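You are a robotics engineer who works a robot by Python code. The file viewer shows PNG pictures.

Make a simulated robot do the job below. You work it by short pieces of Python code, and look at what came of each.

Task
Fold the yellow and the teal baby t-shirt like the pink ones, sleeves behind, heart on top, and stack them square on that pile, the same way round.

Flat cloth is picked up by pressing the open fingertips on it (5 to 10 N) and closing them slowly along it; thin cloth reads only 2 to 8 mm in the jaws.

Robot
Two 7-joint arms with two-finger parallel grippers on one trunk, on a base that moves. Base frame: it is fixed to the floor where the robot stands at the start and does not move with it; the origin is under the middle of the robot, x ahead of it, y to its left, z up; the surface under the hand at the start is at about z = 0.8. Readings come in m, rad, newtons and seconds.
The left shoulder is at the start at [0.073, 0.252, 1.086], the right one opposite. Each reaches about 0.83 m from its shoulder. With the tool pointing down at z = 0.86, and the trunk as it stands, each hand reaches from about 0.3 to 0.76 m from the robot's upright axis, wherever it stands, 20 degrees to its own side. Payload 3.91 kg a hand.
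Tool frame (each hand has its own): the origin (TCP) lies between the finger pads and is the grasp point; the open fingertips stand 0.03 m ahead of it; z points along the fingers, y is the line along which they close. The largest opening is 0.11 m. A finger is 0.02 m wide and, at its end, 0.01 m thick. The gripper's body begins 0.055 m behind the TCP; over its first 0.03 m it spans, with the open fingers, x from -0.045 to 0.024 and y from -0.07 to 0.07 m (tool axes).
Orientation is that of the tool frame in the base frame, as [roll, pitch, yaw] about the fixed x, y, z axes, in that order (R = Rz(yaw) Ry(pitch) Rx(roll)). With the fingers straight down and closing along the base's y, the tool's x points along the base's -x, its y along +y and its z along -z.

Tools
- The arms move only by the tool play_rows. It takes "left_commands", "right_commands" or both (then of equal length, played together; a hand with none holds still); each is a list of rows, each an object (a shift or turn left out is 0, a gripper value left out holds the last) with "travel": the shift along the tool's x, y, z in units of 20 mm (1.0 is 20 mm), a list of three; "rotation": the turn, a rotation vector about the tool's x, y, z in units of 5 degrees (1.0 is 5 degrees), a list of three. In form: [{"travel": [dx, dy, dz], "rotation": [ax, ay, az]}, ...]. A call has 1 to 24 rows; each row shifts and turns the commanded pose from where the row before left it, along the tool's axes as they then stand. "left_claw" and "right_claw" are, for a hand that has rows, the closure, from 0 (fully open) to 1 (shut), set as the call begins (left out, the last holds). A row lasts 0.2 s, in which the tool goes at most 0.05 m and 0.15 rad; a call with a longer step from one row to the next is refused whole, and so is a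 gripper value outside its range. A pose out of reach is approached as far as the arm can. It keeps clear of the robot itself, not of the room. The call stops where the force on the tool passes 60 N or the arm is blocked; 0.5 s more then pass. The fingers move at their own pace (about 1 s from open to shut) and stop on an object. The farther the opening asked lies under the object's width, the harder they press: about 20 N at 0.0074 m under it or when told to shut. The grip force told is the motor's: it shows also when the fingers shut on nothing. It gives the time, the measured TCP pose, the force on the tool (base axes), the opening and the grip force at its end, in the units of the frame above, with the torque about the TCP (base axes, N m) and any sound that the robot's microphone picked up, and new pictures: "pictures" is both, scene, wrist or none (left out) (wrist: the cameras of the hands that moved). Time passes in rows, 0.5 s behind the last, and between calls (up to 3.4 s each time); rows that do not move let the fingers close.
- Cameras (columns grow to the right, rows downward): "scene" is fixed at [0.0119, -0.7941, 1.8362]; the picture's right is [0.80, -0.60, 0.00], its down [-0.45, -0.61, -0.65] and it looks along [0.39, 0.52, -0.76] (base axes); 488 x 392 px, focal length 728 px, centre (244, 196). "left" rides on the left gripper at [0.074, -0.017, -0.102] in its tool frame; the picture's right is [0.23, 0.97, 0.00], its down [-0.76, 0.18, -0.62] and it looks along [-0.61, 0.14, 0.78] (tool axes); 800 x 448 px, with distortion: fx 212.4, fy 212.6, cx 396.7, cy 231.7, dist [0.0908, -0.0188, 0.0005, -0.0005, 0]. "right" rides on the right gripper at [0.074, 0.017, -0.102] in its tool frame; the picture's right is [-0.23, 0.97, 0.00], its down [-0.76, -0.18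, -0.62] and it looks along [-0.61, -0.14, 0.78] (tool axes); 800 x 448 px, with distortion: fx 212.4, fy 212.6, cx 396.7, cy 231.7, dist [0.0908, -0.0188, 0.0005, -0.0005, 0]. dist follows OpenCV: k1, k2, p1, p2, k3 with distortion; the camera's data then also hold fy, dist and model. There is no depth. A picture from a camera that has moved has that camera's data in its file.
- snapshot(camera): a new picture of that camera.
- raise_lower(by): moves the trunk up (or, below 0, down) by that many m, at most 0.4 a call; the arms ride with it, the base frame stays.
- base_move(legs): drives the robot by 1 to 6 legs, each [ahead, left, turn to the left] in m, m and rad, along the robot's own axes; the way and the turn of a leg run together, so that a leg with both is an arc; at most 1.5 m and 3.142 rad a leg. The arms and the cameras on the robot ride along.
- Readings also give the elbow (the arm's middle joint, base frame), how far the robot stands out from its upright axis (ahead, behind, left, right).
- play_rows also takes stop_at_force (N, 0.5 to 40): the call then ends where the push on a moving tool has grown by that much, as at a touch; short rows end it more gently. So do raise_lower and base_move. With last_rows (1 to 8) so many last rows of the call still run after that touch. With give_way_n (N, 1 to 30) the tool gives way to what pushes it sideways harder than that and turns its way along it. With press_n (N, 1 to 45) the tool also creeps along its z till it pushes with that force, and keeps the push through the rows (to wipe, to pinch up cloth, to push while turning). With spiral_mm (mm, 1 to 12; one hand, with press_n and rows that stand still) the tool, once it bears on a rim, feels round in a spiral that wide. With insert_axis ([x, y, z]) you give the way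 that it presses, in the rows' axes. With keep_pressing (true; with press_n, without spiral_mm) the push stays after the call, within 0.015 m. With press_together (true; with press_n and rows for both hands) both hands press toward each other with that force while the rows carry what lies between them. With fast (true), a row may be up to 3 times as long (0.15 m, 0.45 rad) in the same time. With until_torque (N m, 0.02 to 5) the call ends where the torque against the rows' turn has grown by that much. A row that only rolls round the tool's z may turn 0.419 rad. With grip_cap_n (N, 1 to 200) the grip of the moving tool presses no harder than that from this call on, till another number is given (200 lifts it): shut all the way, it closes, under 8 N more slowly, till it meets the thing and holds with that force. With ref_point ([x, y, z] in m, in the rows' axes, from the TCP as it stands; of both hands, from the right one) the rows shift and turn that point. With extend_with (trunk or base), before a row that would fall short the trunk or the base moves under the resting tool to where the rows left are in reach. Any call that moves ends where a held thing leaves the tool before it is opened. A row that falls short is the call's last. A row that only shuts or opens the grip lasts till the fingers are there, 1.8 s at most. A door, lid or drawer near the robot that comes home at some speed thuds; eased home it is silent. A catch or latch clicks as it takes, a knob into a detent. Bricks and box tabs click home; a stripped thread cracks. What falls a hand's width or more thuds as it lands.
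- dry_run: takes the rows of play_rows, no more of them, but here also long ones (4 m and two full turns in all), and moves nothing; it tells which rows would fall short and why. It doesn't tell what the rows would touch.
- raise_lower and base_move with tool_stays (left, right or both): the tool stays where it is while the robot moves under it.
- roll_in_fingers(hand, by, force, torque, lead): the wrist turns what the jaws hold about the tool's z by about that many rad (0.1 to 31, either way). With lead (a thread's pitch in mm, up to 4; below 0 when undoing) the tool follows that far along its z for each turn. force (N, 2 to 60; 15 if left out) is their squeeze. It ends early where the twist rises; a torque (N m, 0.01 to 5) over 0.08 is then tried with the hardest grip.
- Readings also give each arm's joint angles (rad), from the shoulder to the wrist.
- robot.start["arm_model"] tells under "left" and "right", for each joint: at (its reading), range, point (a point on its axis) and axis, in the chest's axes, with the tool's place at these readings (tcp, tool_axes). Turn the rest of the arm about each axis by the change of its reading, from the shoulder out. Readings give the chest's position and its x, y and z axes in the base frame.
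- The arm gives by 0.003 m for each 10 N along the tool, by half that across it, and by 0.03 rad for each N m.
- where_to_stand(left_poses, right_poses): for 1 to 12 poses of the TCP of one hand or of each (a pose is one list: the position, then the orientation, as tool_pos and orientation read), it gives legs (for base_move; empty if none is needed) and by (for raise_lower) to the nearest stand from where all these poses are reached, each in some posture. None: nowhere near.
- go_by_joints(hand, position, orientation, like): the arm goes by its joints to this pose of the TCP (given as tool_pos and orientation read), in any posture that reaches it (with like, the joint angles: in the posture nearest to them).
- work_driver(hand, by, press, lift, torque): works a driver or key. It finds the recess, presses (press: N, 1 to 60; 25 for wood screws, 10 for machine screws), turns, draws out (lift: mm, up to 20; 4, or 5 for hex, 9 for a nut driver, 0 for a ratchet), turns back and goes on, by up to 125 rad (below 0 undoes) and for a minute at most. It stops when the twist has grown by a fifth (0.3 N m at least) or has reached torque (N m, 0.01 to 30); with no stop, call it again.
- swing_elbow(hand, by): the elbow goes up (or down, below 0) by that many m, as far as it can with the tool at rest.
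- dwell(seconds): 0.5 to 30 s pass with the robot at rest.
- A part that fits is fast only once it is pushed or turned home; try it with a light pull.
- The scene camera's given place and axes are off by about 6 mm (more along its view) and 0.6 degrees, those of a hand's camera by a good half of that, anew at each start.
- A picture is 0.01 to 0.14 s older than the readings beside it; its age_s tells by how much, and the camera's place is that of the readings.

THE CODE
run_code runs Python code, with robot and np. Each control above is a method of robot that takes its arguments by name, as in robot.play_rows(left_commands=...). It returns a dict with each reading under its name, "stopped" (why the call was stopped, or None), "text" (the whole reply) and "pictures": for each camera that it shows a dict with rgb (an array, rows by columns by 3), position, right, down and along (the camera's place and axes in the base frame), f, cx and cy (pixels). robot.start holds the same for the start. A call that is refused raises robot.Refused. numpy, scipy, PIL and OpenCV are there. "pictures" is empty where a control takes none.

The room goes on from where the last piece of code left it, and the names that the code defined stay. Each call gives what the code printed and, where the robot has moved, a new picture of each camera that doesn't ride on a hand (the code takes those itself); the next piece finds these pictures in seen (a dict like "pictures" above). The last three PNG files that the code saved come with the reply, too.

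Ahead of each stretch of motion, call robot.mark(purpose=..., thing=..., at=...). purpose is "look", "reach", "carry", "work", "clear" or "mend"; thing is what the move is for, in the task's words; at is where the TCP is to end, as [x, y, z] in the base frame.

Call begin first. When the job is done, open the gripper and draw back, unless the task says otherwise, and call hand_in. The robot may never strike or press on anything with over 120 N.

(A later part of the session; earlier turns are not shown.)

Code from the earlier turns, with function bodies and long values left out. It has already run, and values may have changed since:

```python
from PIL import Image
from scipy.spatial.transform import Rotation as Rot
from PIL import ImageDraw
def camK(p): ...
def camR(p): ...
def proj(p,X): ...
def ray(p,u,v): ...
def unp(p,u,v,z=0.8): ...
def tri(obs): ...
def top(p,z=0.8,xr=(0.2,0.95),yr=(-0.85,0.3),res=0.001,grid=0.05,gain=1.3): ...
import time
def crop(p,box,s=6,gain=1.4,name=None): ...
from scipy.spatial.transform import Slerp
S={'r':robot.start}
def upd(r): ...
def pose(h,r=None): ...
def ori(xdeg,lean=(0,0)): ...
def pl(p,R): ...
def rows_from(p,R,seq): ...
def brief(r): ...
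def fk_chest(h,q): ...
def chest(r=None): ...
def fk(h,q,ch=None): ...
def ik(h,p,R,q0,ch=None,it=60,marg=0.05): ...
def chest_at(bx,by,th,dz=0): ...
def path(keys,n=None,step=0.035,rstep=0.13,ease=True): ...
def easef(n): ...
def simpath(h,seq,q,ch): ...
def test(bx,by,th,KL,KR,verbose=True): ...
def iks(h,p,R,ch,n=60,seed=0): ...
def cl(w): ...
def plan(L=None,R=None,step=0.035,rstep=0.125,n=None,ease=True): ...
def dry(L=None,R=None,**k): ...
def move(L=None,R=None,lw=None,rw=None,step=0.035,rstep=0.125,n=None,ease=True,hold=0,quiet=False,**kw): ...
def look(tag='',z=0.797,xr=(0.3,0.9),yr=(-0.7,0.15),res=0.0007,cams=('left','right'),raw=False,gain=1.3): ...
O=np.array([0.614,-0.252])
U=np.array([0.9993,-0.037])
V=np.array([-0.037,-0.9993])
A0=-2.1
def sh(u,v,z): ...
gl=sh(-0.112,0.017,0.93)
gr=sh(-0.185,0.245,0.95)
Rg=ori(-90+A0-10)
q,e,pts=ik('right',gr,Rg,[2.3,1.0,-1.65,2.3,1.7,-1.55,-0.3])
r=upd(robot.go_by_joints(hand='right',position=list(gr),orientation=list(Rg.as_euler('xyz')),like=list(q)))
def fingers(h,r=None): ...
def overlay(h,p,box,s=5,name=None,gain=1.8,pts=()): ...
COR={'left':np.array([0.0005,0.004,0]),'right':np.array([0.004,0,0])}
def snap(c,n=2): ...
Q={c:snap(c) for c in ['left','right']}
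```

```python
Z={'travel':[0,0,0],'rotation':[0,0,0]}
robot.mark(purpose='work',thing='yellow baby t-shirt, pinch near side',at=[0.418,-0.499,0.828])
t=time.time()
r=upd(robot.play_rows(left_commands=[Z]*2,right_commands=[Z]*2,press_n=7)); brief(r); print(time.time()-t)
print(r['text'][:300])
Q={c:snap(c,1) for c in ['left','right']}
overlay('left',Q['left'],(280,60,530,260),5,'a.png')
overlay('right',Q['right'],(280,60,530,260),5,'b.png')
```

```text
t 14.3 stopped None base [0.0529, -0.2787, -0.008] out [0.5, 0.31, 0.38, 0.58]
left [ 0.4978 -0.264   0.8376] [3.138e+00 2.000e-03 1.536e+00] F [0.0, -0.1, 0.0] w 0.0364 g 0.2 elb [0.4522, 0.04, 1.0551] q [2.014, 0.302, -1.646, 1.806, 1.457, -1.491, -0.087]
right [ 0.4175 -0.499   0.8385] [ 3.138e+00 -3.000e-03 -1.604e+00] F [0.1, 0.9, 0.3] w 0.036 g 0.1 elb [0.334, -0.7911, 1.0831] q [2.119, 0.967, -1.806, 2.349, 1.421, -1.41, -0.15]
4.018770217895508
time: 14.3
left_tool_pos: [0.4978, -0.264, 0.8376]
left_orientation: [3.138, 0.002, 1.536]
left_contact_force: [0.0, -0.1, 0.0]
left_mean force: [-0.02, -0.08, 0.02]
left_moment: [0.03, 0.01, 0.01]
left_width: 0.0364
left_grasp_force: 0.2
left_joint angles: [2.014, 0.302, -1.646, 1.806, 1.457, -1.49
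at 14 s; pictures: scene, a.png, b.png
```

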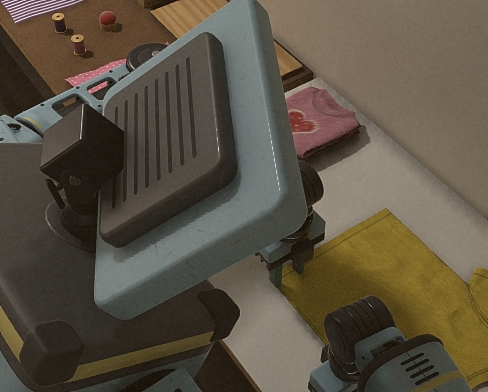

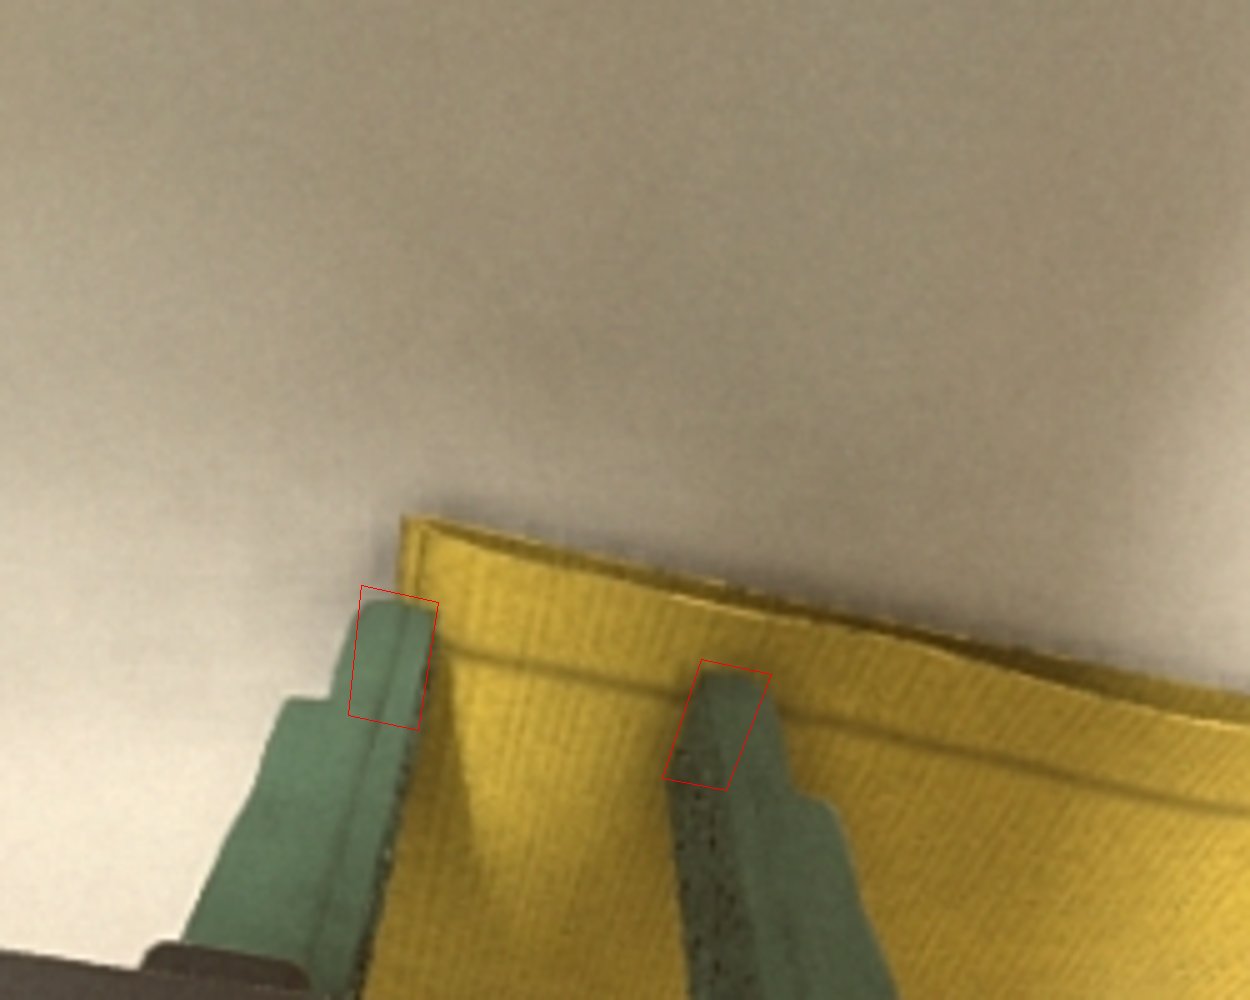

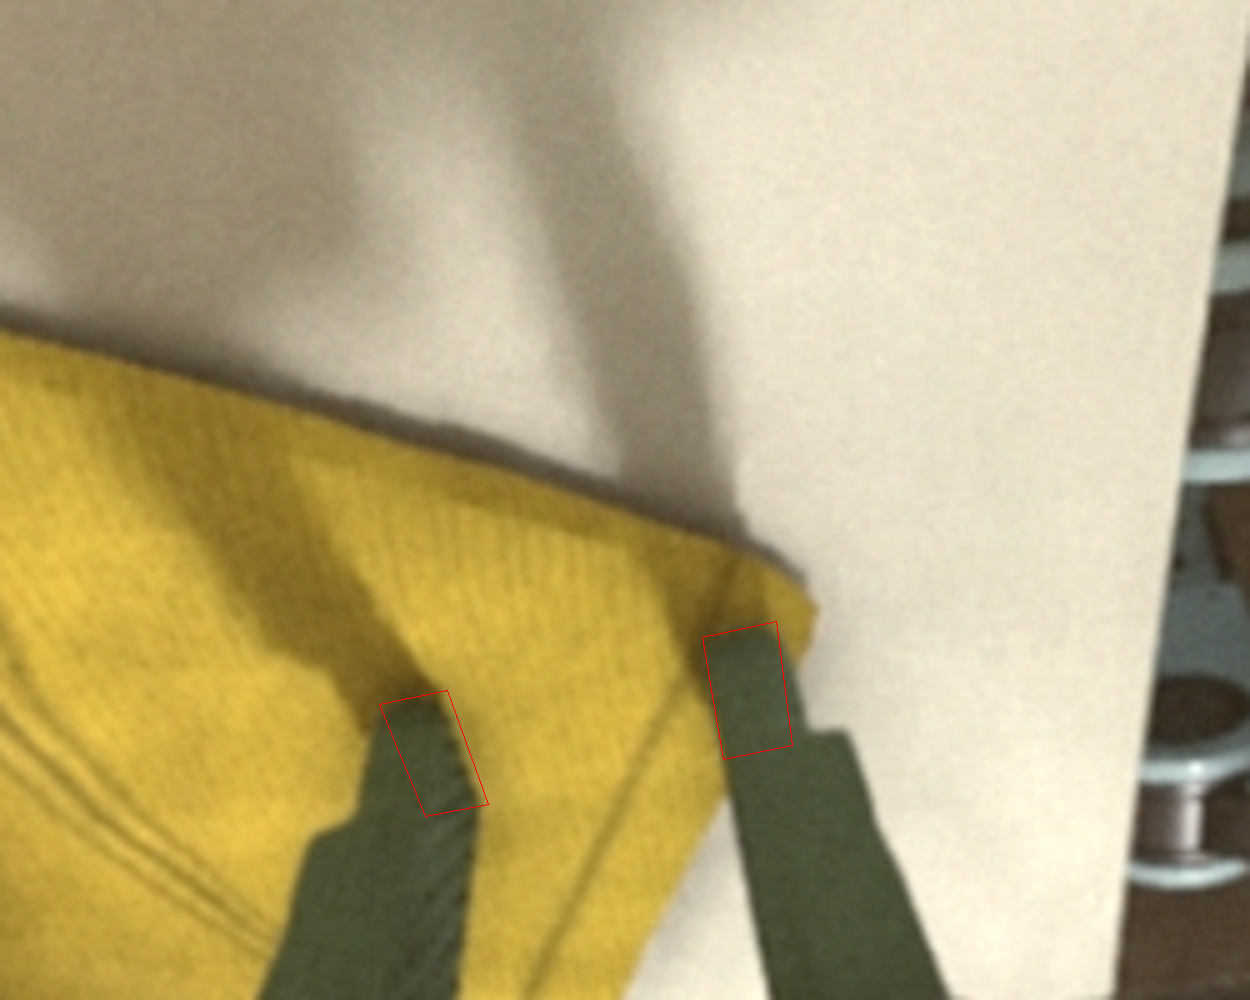

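```python
r=upd(robot.play_rows(left_commands=[Z]*8,right_commands=[Z]*8,press_n=7)); brief(r)
Q={c:snap(c,1) for c in ['left','right']}
overlay('left',Q['left'],(280,60,530,260),5,'a.png')
overlay('right',Q['right'],(280,60,530,260),5,'b.png')
```

```text
t 16.0 stopped None base [0.0529, -0.2787, -0.008] out [0.5, 0.31, 0.38, 0.58]
left [ 0.4978 -0.2638  0.8307] [3.133e+00 2.000e-03 1.536e+00] F [-0.1, 0.8, 6.9] w 0.0362 g 0.1 elb [0.4511, 0.04, 1.051] q [2.002, 0.3, -1.653, 1.803, 1.44, -1.482, -0.086]
right [ 0.4176 -0.4991  0.8342] [ 3.140e+00 -3.000e-03 -1.604e+00] F [0.3, -1.2, 7.4] w 0.036 g 0.0 elb [0.3351, -0.7902, 1.0811] q [2.108, 0.965, -1.81, 2.346, 1.407, -1.405, -0.15]
at 16 s; pictures: scene, a.png, b.png
```

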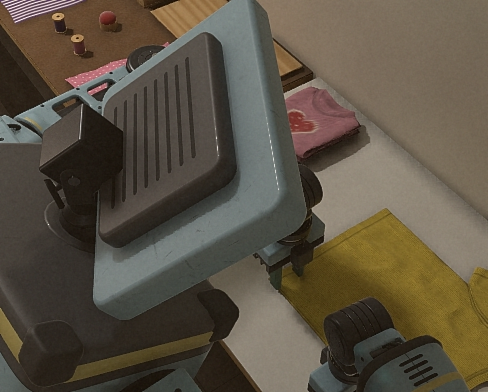

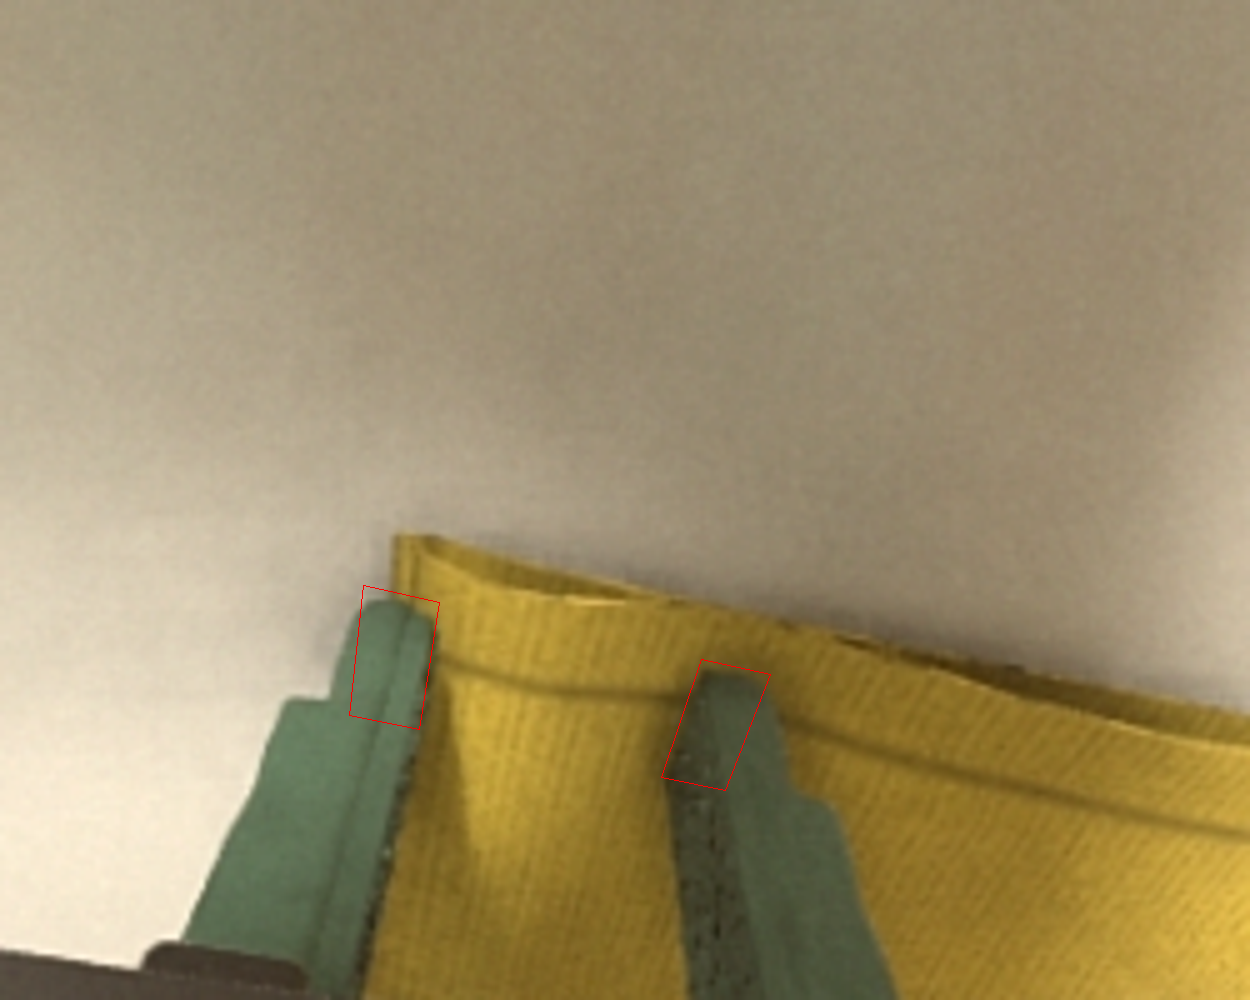

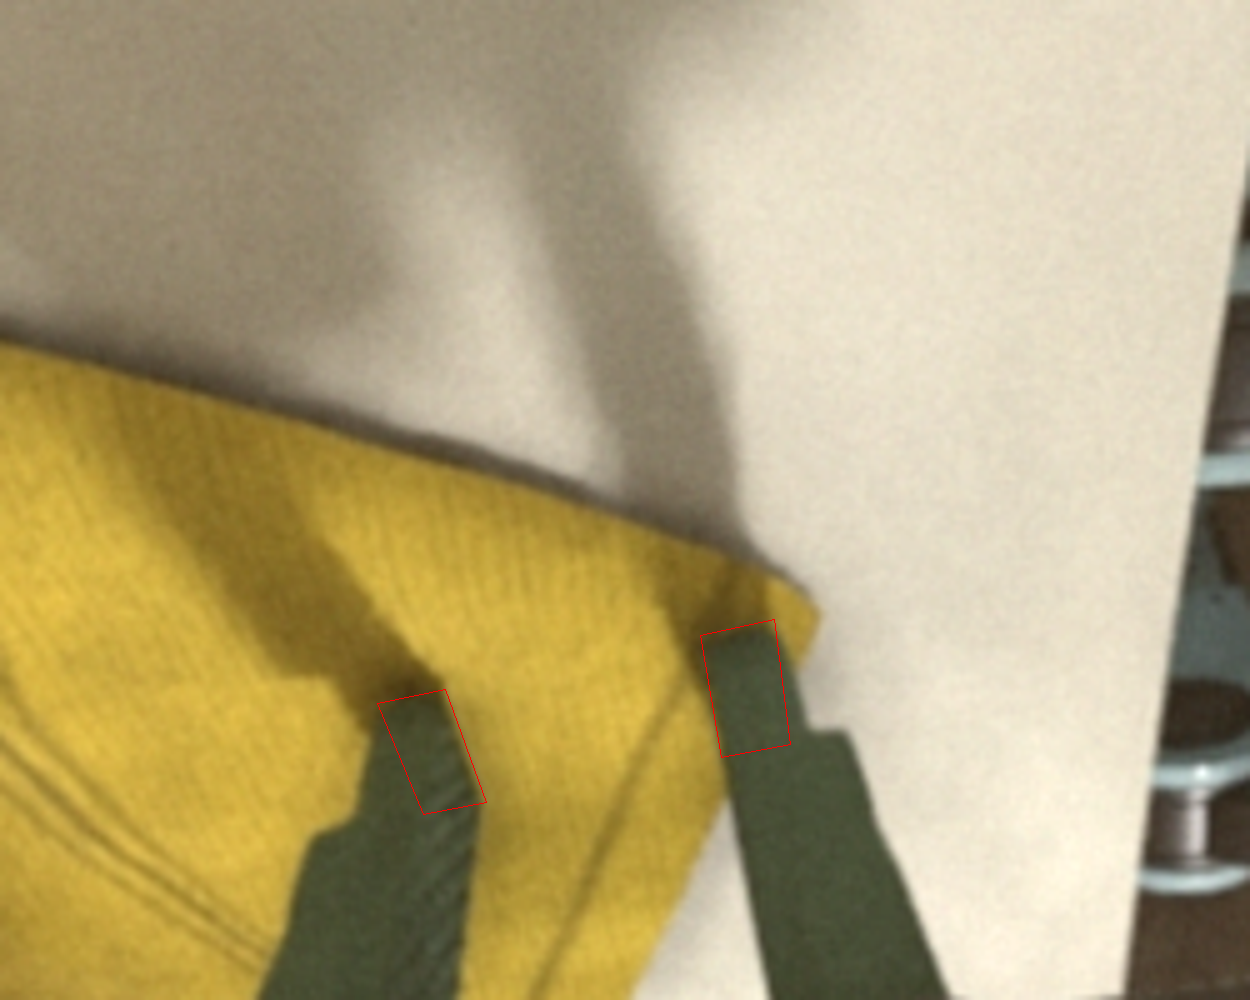

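```python
r=upd(robot.play_rows(left_commands=[Z]*7,right_commands=[Z]*7,press_n=7,left_claw=1,right_claw=1,grip_cap_n=7.5)); brief(r)
Q={c:snap(c,1) for c in ['left','right']}
overlay('left',Q['left'],(280,60,530,260),5,'a.png')
overlay('right',Q['right'],(280,60,530,260),5,'b.png')
```

```text
t 20.0 stopped None base [0.0529, -0.2787, -0.008] out [0.5, 0.31, 0.38, 0.58]
left [ 0.4976 -0.2641  0.8309] [3.131e+00 2.000e-03 1.529e+00] F [1.2, -0.1, 6.8] w 0.0043 g 8.3 elb [0.451, 0.04, 1.05] q [2.0, 0.3, -1.651, 1.806, 1.436, -1.484, -0.091]
right [ 0.4176 -0.4983  0.8343] [ 3.140e+00 -2.000e-03 -1.606e+00] F [0.4, -0.5, 7.4] w 0.0043 g 8.4 elb [0.3351, -0.7901, 1.08] q [2.105, 0.963, -1.806, 2.347, 1.405, -1.405, -0.145]
at 20 s; pictures: scene, a.png, b.png
```

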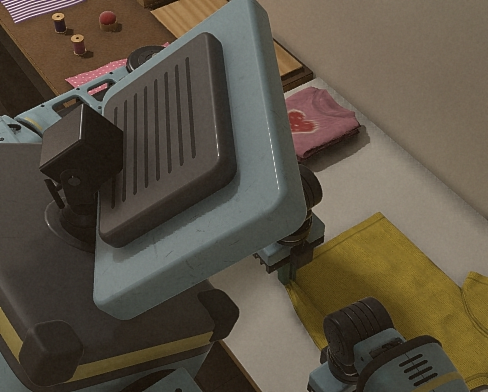

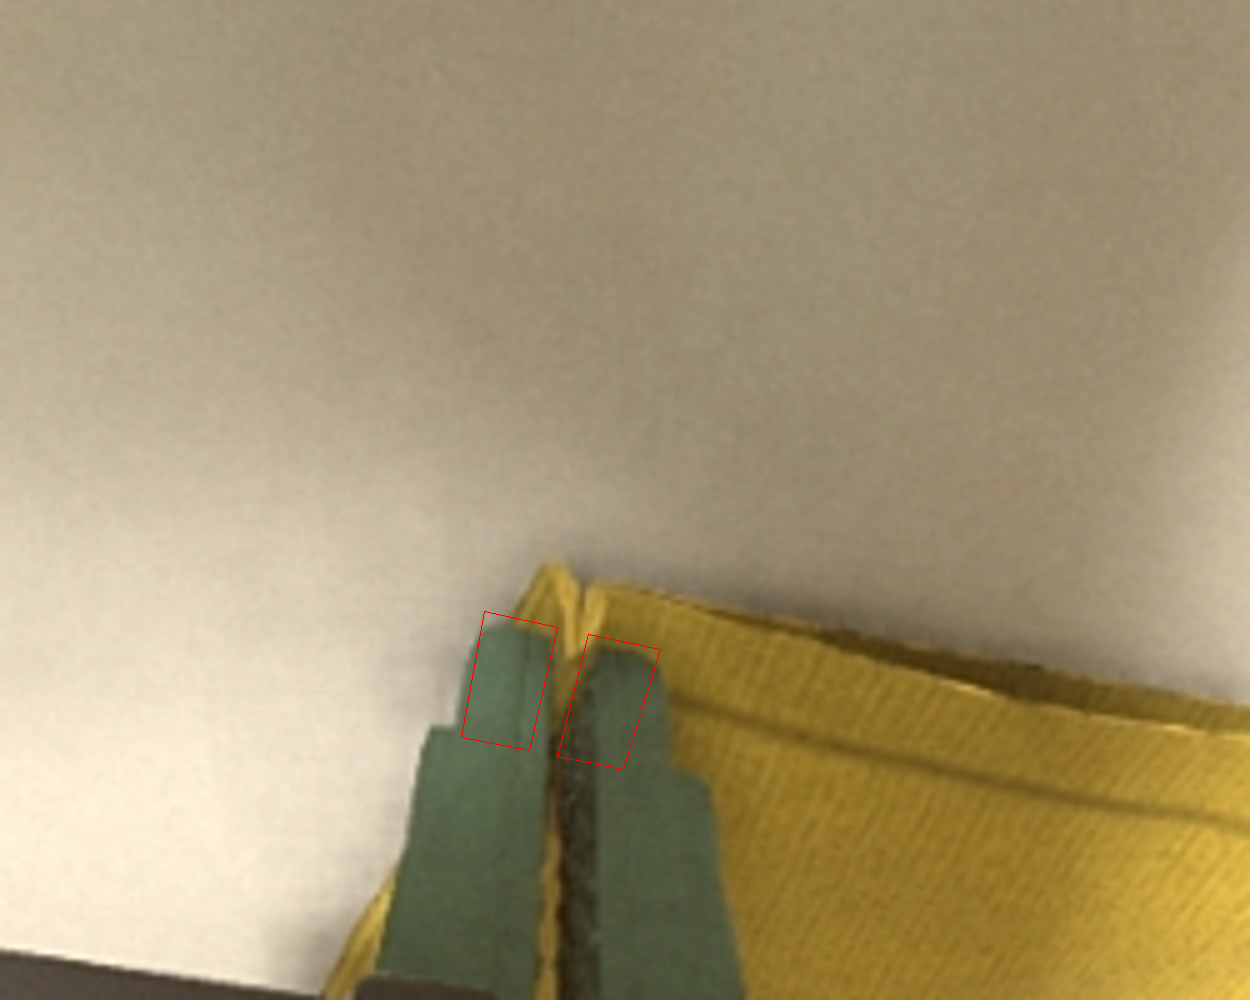

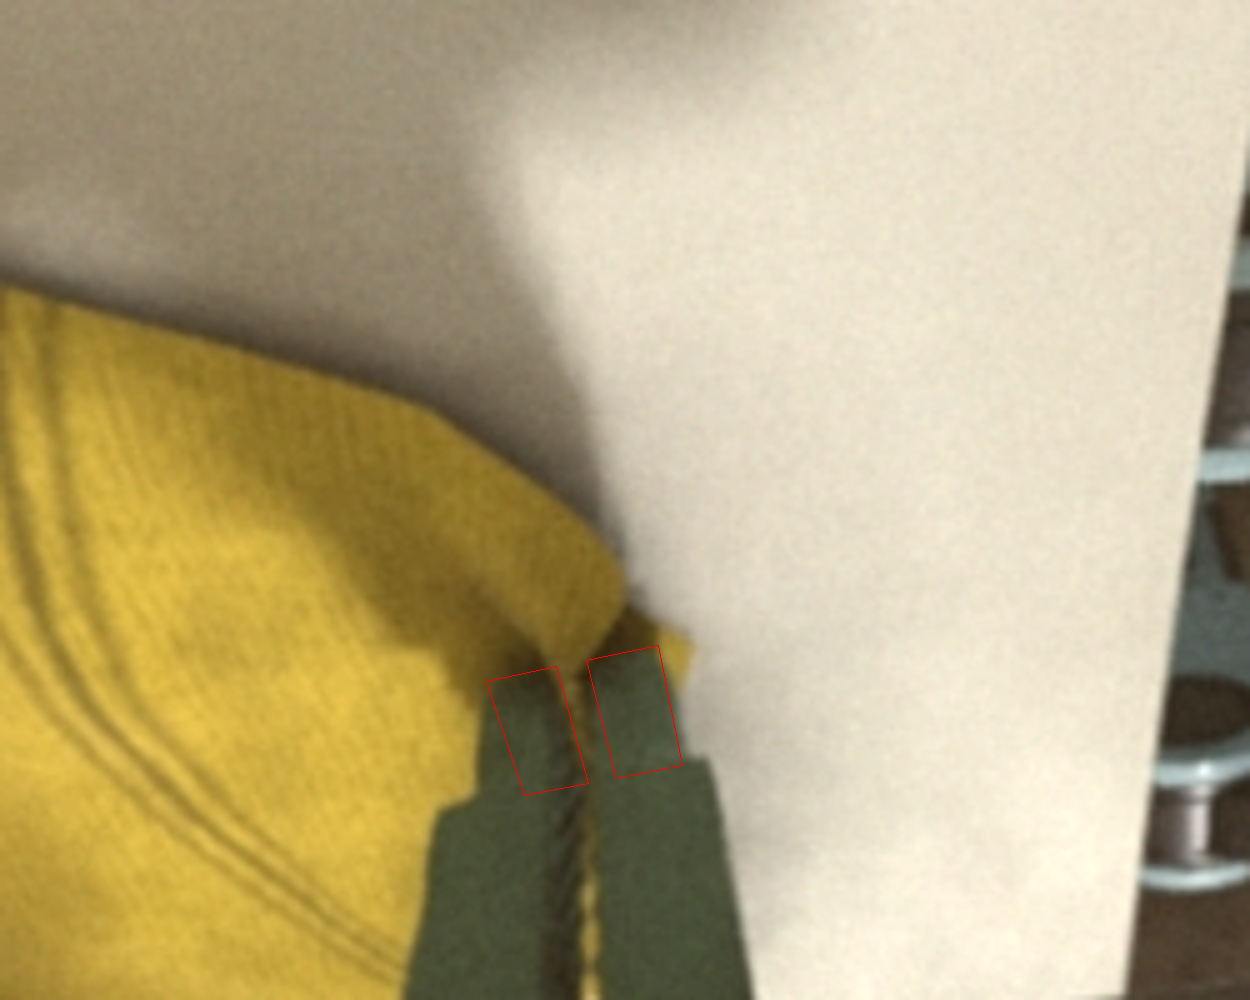

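```python
def tipk(t,R): return (np.array(t,float)-R.apply([0,0,0.03]),R)
def tip(h):
    p,R=pose(h); return p+R.apply([0,0,0.03])
O=np.array([0.599,-0.252])
def arc(h,xdeg,t0,t1,H,lean,hd,angs,l0=0):
    K=[]
    for a in angs:
        s=(1-np.cos(np.radians(a)))/2
        t=t0+(t1-t0)*s+np.array([0,0,H*np.sin(np.radians(a))])
        K.append(tipk(t,ori(xdeg,(l0+(lean-l0)*a/180,hd))))
    return K
tl0,tr0=tip('left'),tip('right')
tl1=np.r_[tl0[:2]+0.056*U,0.820]; tr1=np.r_[tr0[:2]+0.195*U,0.823]
KL=arc('left',90+A0,tl0,tl1,0.022,42,A0,range(20,181,20)); KR=arc('right',-90+A0,tr0,tr1,0.075,35,A0,range(20,181,20))
def sync(KL,KR,n,s0=0,s1=1):
    """both hands through their keys in step with each other"""
    from scipy.interpolate import PchipInterpolator
    out={}
    for h,K in [('left',KL),('right',KR)]:
        if K is None: continue
        K=[pose(h)]+list(K); s=np.linspace(0,1,len(K))
        f=PchipInterpolator(s,np.array([k[0] for k in K])); g=Slerp(s,Rot.concatenate([k[1] for k in K]))
        out[h]=rows_from(*pose(h),[(f(min(t,1)),g(float(min(t,1)))) for t in easef(n)])
    return {h+'_commands':v for h,v in out.items()}
print(robot.dry_run(**sync(KL,KR,18))['text'])
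robot.mark(purpose='work',thing='fold near side of the yellow baby t-shirt',at=list(KR[-1][0]))
r=upd(robot.play_rows(**sync(KL[:7],KR[:7],13),grip_cap_n=20)); brief(r)
Q=look(raw=True)
```

```text
every row is in reach
t 23.1 stopped None base [0.0529, -0.2787, -0.008] out [0.7, 0.31, 0.31, 0.46]
left [ 0.5636 -0.2663  0.8537] [-2.564 -0.005  1.538] F [-0.2, -0.3, 0.1] w 0.0036 g 19.9 elb [0.4559, -0.0459, 1.039] q [1.96, 0.04, -1.546, 0.944, 1.894, -1.866, -0.637]
right [ 0.6033 -0.506   0.8928] [ 2.663  0.005 -1.606] F [-0.1, 0.7, 0.7] w 0.0036 g 20.3 elb [0.428, -0.6691, 1.0899] q [2.129, 0.506, -1.698, 1.159, 1.943, -1.841, -0.867]
at 23 s; pictures: scene, left.png, right.png
```

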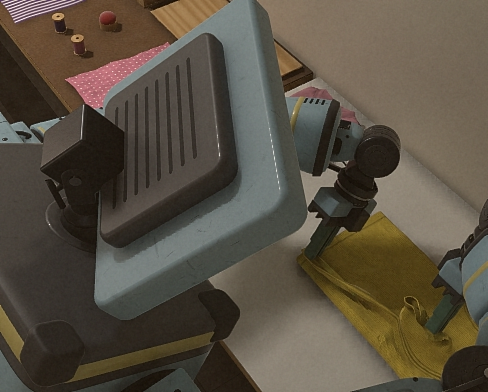

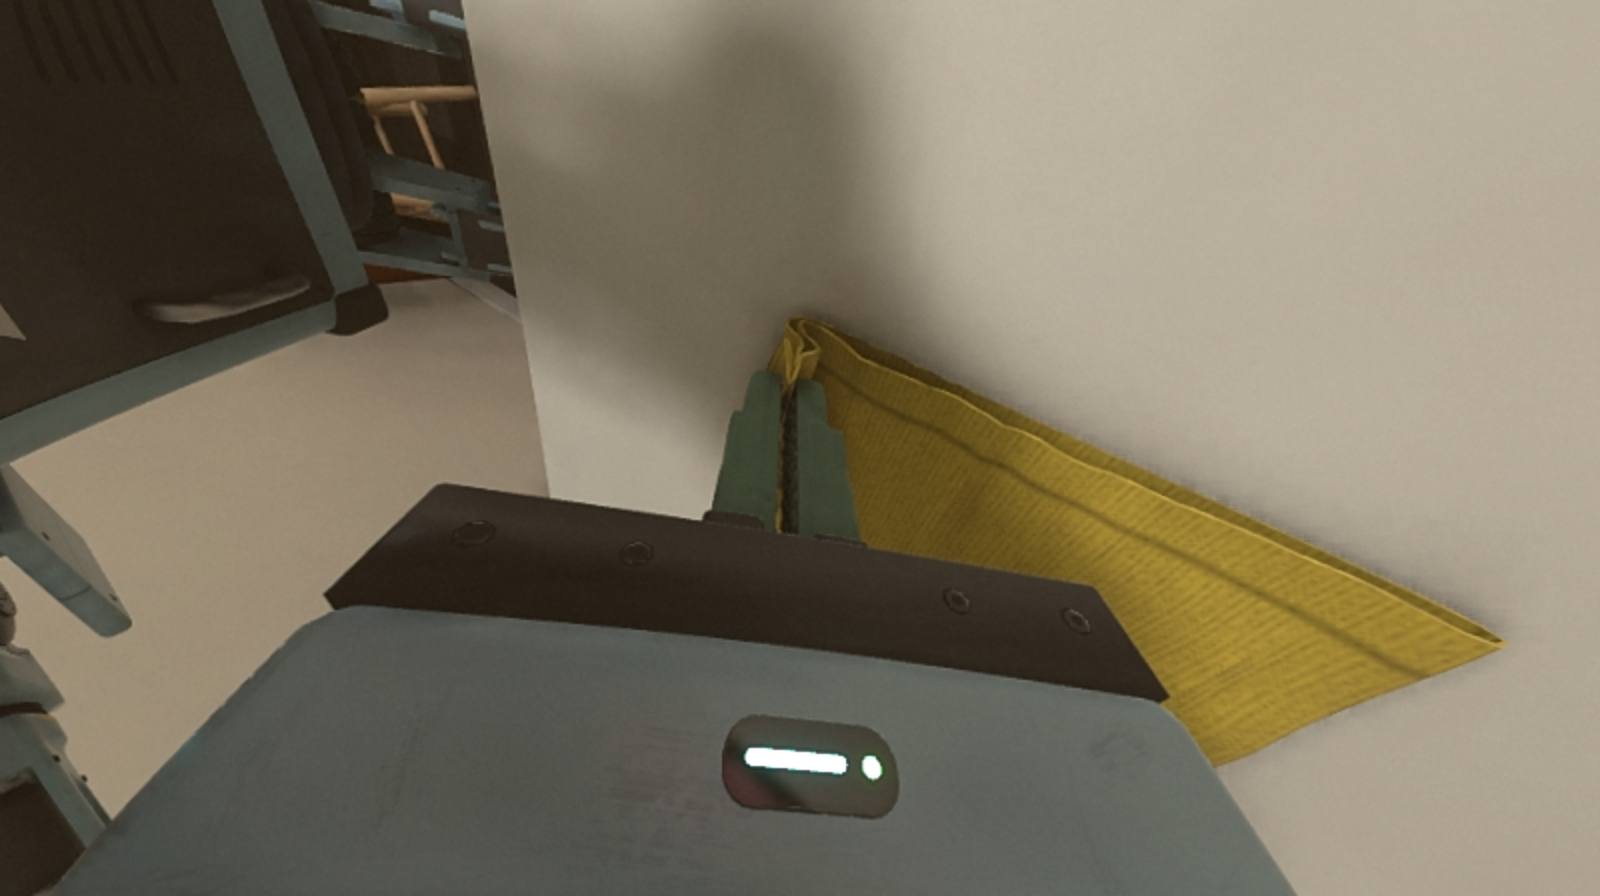

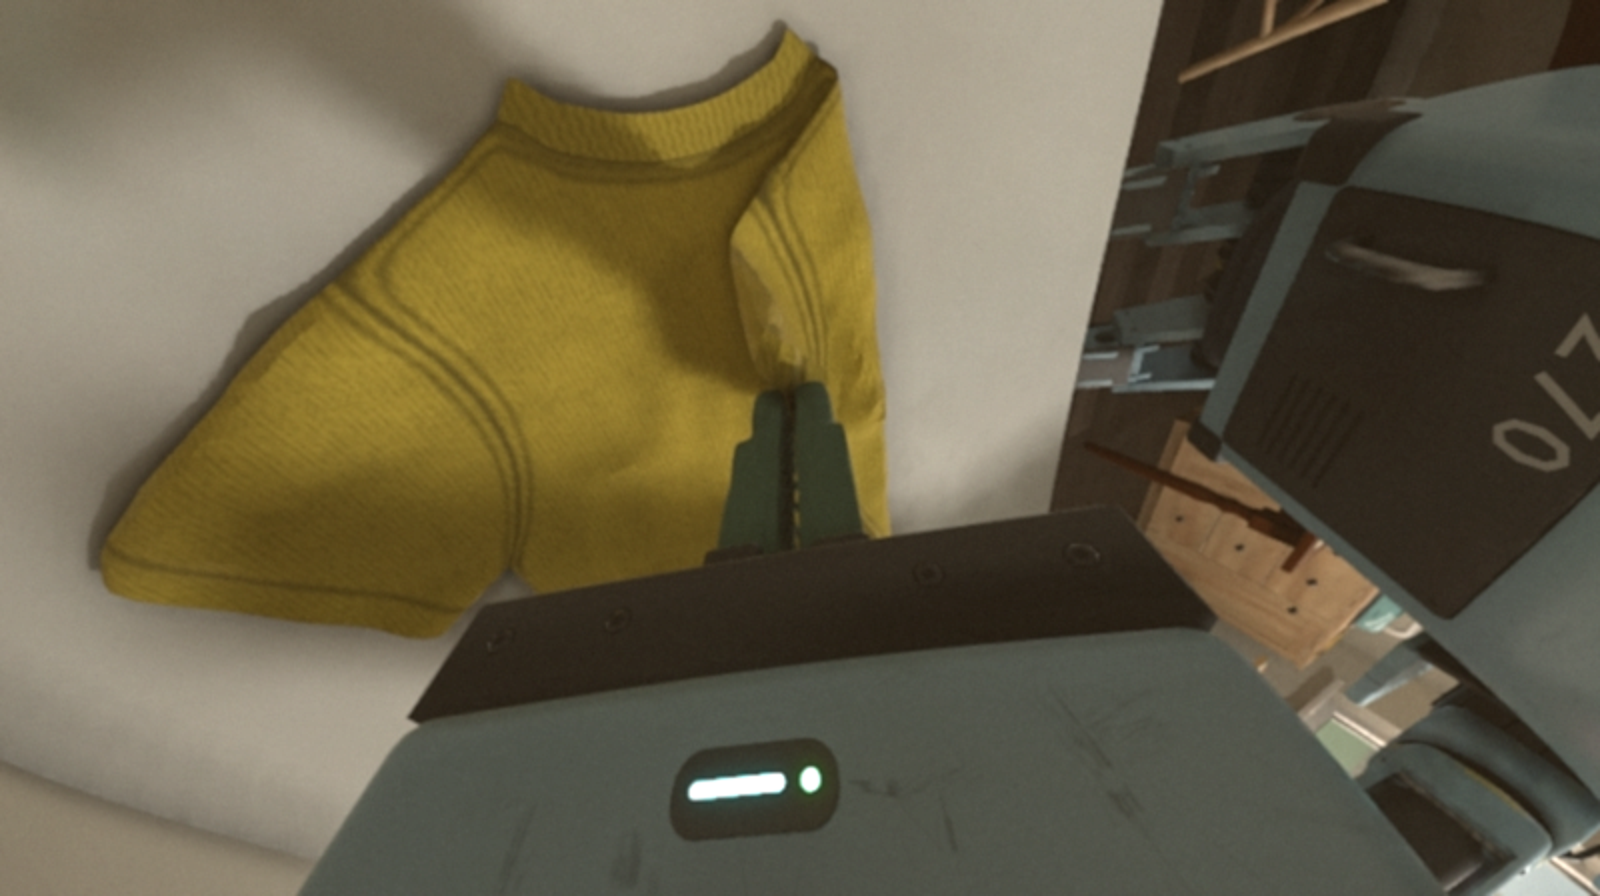

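```python
Q['scene']=snap('scene')
top(Q['left'],z=0.805,xr=(0.4,0.85),yr=(-0.65,-0.2),res=0.0005).save('a.png')
top(Q['right'],z=0.805,xr=(0.4,0.85),yr=(-0.65,-0.2),res=0.0005).save('b.png')
top(Q['scene'],z=0.805,xr=(0.4,0.85),yr=(-0.65,-0.2),res=0.0005).save('c.png')
for c,u,v,ys in [('left',385/2,310/2,[-0.38,-0.42,-0.46]),('right',1192/2,435/2,[-0.18,-0.14,-0.10])]:
    d=ray(Q[c],u,v)
    for y in ys: print(c,(Q[c]['position']+d*(y-Q[c]['position'][1])/d[1]).round(3))
```

```text
left [ 0.166 -0.38   0.801]
left [ 0.07 -0.42  0.77]
left [-0.025 -0.46   0.738]
right [ 0.12  -0.18   0.793]
right [ 0.069 -0.14   0.773]
right [ 0.019 -0.1    0.754]
at 23 s; pictures: a.png, b.png, c.png
```

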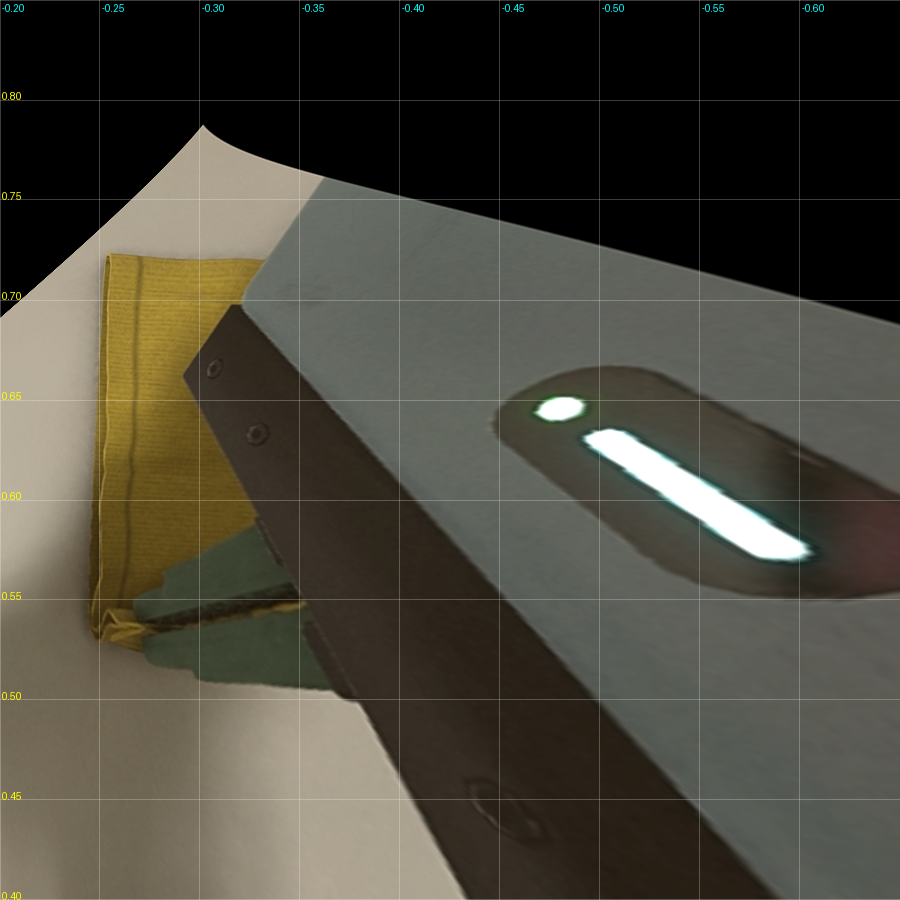

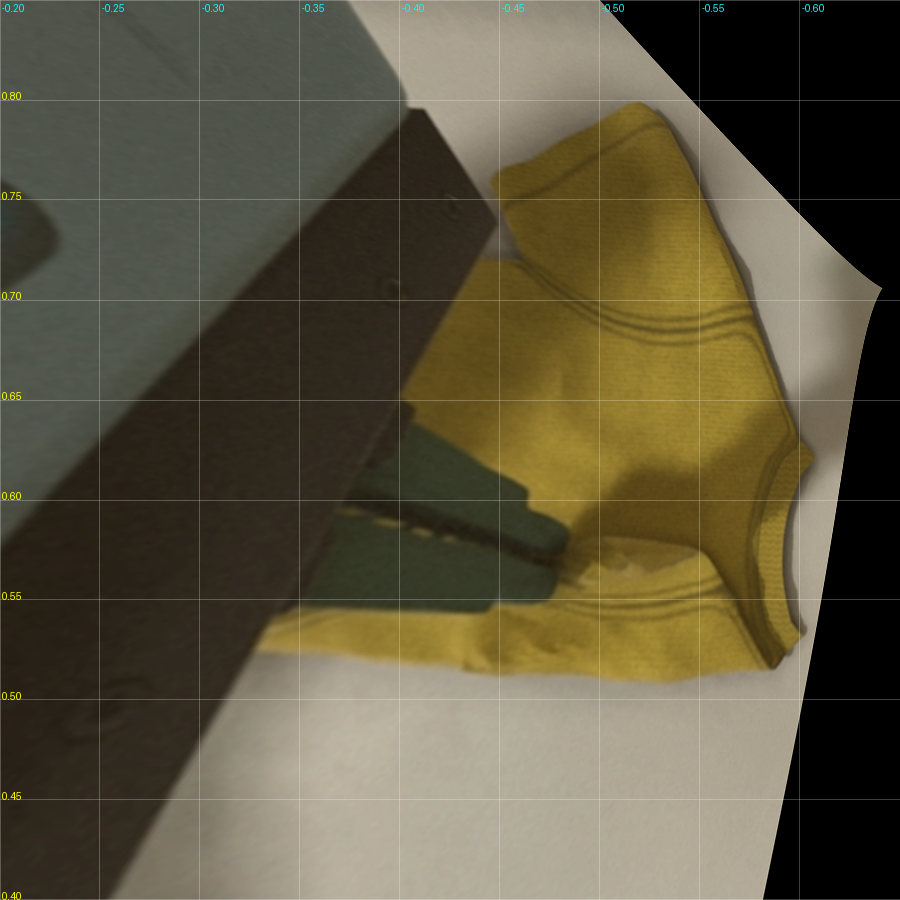

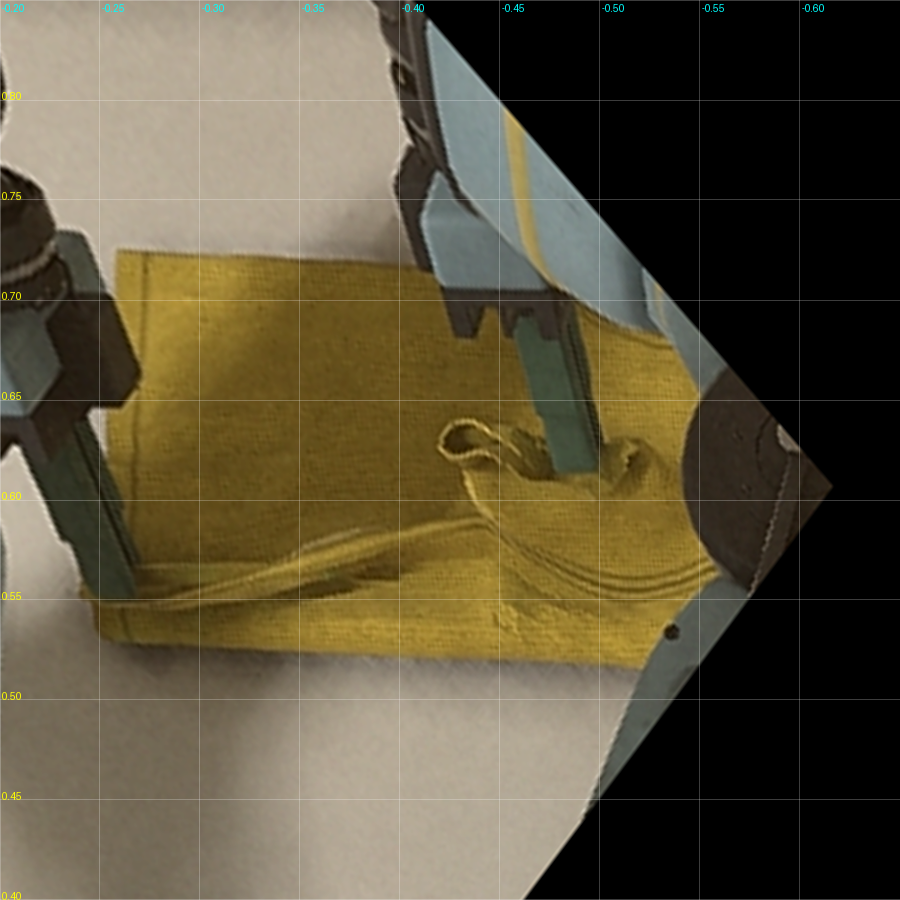

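```python
KL=[tipk([0.545,-0.266,0.823],ori(90+A0,(43,A0)))]
KR=[tipk([0.600,-0.506,0.845],ori(-90+A0,(33,A0))),tipk([0.604,-0.506,0.824],ori(-90+A0,(38,A0)))]
dry(L=KL,R=KR,step=0.015)
move(L=KL,R=KR,step=0.015)
Qa={c:snap(c,1) for c in ['left','right']}
robot.mark(purpose='clear',thing='yellow baby t-shirt, near side',at=[0.66,-0.506,0.87])
r=upd(robot.play_rows(left_commands=[Z]*2,right_commands=[Z]*2,left_claw=cl(0.03),right_claw=cl(0.03))); brief(r)
Q={c:snap(c,1) for c in ['left','right','scene']}
def pair(A,B,box,s,name,gain=1.6):
    a=crop(A,box,s,gain);b=crop(B,box,s,gain); im=Image.new('RGB',(a.width*2,a.height)); im.paste(a,(0,0)); im.paste(b,(a.width,0)); im.save(name)
pair(Qa['left'],Q['left'],(320,110,500,280),4,'a.png')
pair(Qa['right'],Q['right'],(290,20,490,280),4,'b.png')
crop(Q['scene'],(270,190,488,392),5,name='c.png')
```

```text
5 rows; every row is in reach
t 24.5 stopped None base [0.0529, -0.2787, -0.008] out [0.75, 0.31, 0.31, 0.39]
left [ 0.5656 -0.2671  0.8452] [-2.391  0.     1.534] F [0.1, -0.4, 0.0] w 0.0036 g 19.9 elb [0.449, -0.0898, 1.026] q [1.92, -0.093, -1.545, 0.627, 1.93, -2.014, -0.791]
right [ 0.6227 -0.5069  0.848 ] [ 2.482 -0.009 -1.607] F [-0.1, 0.5, 0.1] w 0.0036 g 19.6 elb [0.448, -0.5989, 1.0519] q [2.014, 0.286, -1.728, 0.691, 1.934, -1.986, -1.1]
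t 25.2 stopped None base [0.0529, -0.2787, -0.008] out [0.75, 0.31, 0.31, 0.38]
left [ 0.5659 -0.2668  0.8452] [-2.389  0.005  1.534] F [0.1, 0.1, 0.0] w 0.0296 g 0.1 elb [0.449, -0.0898, 1.026] q [1.92, -0.091, -1.541, 0.625, 1.932, -2.014, -0.794]
right [ 0.6228 -0.5068  0.8478] [ 2.475 -0.003 -1.608] F [0.1, 0.2, 0.0] w 0.0304 g 0.0 elb [0.4489, -0.597, 1.0511] q [2.012, 0.281, -1.726, 0.675, 1.936, -1.993, -1.11]
at 25 s; pictures: scene, a.png, b.png, c.png
```

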